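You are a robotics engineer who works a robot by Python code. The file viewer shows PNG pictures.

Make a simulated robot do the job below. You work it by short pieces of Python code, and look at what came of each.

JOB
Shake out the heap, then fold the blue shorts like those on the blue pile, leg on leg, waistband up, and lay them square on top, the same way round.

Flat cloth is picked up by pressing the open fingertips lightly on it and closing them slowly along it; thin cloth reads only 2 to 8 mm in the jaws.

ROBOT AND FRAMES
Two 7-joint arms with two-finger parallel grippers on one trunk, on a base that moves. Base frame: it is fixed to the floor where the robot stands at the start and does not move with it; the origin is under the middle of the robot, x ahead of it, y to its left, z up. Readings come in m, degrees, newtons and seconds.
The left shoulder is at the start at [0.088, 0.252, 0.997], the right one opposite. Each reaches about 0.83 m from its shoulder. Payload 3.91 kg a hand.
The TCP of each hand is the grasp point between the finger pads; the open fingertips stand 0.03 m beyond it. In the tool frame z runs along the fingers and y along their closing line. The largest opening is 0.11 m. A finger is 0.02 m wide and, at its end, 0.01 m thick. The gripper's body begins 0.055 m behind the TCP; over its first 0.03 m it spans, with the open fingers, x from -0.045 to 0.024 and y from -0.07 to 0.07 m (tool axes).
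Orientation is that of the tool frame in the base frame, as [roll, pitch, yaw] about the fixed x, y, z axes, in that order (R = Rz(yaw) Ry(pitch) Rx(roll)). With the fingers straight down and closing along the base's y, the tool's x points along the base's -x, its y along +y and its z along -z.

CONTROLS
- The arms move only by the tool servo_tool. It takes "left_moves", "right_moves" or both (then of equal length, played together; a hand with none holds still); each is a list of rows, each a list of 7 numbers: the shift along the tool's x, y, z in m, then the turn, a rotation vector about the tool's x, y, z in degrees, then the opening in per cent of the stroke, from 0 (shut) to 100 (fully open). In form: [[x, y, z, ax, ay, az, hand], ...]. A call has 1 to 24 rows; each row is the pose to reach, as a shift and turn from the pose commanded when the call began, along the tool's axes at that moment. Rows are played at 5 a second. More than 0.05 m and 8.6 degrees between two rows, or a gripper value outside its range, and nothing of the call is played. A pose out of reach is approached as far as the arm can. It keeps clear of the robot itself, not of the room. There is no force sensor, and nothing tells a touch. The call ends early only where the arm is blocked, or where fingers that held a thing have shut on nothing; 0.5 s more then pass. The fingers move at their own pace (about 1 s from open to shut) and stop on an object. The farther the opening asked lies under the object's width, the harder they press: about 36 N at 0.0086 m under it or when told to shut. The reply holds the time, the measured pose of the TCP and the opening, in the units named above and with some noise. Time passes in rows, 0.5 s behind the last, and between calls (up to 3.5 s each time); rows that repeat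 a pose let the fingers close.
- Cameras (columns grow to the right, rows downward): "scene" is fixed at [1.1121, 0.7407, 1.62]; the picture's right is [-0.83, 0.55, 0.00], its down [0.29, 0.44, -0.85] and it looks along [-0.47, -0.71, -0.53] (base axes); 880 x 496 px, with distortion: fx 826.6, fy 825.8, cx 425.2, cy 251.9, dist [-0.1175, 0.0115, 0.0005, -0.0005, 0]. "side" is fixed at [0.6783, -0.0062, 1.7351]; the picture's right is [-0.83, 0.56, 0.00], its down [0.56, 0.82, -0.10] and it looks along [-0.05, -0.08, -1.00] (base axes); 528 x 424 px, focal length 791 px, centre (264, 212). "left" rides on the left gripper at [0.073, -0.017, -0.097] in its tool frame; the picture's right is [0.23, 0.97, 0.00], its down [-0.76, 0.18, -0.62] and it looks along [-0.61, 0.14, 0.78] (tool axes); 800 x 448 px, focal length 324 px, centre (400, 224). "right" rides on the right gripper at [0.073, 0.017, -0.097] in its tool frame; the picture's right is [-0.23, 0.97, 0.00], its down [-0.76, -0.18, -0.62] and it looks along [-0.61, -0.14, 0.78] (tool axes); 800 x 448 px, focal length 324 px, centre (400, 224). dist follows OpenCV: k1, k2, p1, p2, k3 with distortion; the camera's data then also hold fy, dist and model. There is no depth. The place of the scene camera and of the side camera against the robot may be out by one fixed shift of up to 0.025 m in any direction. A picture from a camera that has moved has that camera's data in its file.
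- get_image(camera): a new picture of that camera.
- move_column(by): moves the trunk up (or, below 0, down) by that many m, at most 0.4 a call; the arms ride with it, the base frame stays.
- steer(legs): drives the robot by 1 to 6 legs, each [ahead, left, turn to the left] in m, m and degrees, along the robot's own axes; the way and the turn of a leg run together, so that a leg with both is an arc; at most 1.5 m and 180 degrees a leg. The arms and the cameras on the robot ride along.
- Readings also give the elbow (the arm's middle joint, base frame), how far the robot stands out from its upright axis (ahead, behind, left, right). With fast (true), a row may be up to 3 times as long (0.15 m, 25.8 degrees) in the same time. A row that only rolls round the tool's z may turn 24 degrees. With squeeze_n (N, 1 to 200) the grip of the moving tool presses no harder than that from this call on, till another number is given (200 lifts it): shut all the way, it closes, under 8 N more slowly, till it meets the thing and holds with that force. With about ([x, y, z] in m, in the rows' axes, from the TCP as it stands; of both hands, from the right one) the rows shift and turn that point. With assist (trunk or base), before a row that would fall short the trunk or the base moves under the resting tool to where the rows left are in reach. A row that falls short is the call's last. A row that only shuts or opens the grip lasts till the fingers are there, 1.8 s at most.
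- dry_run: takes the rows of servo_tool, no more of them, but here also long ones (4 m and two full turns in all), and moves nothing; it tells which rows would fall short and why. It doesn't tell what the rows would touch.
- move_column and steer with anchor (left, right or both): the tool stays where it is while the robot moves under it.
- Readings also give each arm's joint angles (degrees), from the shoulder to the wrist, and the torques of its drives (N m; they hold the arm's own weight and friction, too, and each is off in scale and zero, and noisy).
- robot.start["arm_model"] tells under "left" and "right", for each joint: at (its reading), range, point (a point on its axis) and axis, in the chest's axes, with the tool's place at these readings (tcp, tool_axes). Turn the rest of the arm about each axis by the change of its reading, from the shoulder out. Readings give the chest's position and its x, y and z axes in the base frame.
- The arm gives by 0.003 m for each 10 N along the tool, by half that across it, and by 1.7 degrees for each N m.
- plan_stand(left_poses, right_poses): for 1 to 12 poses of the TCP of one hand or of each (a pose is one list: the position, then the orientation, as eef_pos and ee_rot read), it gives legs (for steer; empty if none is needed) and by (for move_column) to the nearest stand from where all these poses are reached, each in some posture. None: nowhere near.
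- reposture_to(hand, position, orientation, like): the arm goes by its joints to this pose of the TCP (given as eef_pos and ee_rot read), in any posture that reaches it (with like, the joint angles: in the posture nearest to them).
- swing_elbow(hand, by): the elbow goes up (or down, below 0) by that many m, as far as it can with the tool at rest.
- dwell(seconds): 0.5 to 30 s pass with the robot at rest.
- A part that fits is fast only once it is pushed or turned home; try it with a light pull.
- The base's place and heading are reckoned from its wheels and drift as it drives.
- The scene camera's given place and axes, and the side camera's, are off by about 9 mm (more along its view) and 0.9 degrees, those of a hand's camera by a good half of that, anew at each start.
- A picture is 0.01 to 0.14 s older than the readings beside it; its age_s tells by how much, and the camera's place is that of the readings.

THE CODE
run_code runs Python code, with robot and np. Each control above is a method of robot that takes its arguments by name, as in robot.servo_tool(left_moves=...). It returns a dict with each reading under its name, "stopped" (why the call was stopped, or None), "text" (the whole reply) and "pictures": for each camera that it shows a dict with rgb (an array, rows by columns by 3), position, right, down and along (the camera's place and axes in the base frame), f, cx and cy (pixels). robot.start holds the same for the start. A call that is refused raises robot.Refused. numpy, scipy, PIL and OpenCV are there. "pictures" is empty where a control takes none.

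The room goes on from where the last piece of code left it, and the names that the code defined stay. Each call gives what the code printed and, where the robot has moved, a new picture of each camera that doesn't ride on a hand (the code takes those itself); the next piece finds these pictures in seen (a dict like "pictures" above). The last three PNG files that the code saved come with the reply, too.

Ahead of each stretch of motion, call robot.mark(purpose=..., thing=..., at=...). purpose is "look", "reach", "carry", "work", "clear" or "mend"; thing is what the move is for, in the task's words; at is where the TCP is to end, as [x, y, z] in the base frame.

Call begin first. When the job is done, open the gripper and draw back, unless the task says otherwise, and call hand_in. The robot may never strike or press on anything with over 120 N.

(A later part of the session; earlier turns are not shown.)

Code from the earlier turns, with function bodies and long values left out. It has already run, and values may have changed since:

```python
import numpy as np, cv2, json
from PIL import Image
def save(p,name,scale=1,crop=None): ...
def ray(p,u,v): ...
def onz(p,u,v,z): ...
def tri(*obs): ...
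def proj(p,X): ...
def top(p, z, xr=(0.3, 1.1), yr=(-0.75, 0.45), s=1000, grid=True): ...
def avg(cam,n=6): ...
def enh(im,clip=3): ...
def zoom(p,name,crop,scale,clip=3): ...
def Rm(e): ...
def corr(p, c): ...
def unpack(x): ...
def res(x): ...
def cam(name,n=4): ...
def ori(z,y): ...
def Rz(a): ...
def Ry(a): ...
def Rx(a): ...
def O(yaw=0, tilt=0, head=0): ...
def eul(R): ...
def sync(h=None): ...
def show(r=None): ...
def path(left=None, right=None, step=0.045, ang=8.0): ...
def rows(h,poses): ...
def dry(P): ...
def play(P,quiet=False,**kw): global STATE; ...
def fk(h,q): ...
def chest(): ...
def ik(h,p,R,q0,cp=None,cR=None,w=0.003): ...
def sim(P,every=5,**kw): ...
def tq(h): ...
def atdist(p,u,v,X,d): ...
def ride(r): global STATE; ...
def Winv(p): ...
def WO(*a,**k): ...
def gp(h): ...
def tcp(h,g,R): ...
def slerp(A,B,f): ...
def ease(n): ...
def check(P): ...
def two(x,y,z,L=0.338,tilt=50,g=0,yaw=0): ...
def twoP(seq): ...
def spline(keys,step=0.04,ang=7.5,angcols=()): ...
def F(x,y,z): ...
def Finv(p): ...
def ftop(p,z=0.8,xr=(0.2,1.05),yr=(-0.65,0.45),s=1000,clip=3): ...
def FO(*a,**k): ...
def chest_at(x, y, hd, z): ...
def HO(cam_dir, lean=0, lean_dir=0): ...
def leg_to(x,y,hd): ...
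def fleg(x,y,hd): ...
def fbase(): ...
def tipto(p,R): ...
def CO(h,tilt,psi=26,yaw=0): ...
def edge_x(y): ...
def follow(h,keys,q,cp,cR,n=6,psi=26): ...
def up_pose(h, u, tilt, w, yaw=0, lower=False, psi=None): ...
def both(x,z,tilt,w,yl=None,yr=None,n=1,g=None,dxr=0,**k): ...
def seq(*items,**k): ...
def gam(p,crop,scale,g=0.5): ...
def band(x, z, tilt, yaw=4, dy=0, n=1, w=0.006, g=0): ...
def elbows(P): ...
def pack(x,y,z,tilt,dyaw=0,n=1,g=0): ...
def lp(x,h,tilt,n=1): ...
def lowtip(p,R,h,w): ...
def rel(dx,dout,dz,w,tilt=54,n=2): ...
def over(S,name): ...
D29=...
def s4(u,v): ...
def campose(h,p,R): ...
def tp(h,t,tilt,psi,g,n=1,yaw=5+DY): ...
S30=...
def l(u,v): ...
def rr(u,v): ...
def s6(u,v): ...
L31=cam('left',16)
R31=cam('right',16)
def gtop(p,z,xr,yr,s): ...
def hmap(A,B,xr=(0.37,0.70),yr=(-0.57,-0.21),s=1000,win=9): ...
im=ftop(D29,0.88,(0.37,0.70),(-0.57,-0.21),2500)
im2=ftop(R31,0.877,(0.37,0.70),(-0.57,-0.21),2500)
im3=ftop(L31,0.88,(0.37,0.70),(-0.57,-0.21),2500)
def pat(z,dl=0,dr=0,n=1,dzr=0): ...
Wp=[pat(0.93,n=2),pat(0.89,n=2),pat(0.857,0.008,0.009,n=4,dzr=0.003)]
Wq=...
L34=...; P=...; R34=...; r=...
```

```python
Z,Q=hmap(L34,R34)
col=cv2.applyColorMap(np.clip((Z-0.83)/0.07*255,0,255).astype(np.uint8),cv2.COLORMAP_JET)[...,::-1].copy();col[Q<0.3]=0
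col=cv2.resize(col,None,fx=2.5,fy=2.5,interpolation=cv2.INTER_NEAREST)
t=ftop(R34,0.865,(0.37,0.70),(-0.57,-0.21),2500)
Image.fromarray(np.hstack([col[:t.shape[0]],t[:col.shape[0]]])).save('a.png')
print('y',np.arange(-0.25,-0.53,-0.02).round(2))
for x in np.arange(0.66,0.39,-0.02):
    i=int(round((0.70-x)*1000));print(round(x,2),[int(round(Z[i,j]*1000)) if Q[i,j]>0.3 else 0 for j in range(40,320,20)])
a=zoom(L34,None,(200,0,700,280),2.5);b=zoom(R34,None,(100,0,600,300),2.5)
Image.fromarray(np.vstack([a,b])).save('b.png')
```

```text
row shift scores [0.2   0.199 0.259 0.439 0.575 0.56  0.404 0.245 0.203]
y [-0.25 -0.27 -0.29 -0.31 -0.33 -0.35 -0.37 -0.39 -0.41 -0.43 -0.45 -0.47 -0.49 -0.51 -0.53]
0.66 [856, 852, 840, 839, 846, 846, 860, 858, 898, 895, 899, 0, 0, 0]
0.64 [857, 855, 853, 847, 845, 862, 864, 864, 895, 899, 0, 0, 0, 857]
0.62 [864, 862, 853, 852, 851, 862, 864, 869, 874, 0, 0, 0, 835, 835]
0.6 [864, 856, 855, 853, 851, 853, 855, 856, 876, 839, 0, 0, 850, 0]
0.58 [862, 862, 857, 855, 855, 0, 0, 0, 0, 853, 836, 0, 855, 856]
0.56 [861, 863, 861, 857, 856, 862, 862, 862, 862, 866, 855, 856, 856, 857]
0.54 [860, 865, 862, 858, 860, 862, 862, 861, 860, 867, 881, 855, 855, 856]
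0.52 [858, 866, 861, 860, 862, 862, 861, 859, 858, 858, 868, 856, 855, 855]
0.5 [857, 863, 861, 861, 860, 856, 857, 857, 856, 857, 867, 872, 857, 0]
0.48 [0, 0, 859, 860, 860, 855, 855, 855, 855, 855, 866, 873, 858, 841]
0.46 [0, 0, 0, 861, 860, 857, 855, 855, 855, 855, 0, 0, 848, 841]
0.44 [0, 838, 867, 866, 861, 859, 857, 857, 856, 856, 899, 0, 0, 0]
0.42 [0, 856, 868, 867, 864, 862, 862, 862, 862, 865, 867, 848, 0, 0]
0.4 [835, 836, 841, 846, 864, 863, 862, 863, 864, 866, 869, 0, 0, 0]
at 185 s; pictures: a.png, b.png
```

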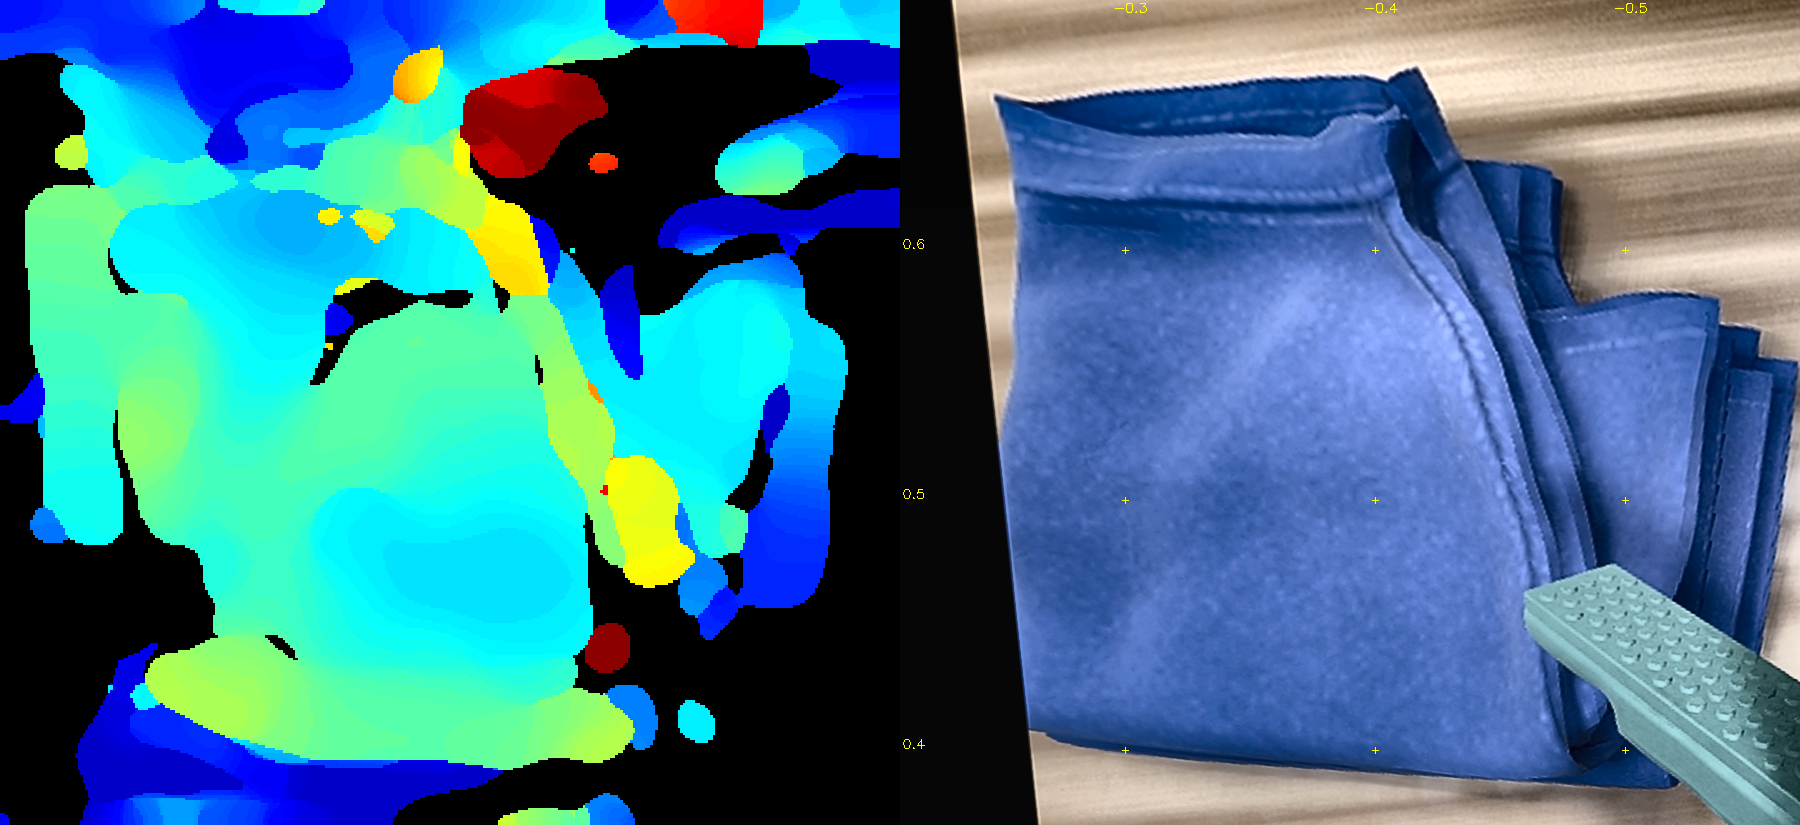

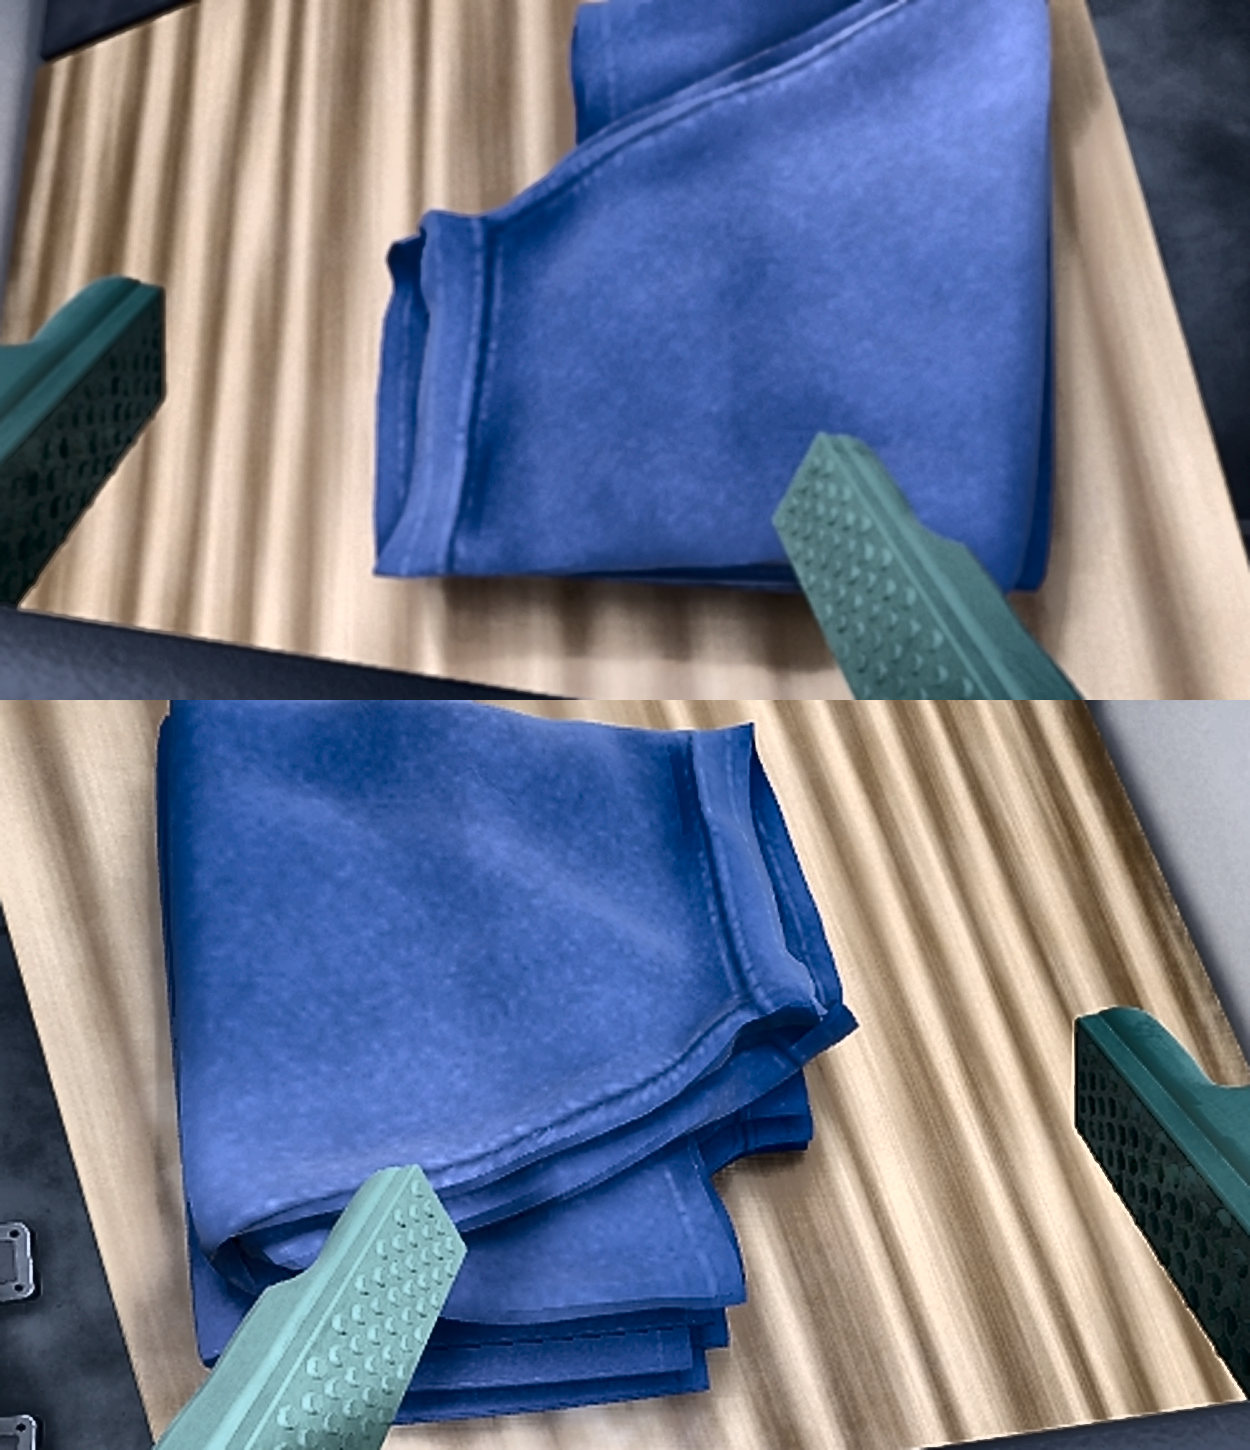

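Request:
hand_in()

```text
Handed in.
```

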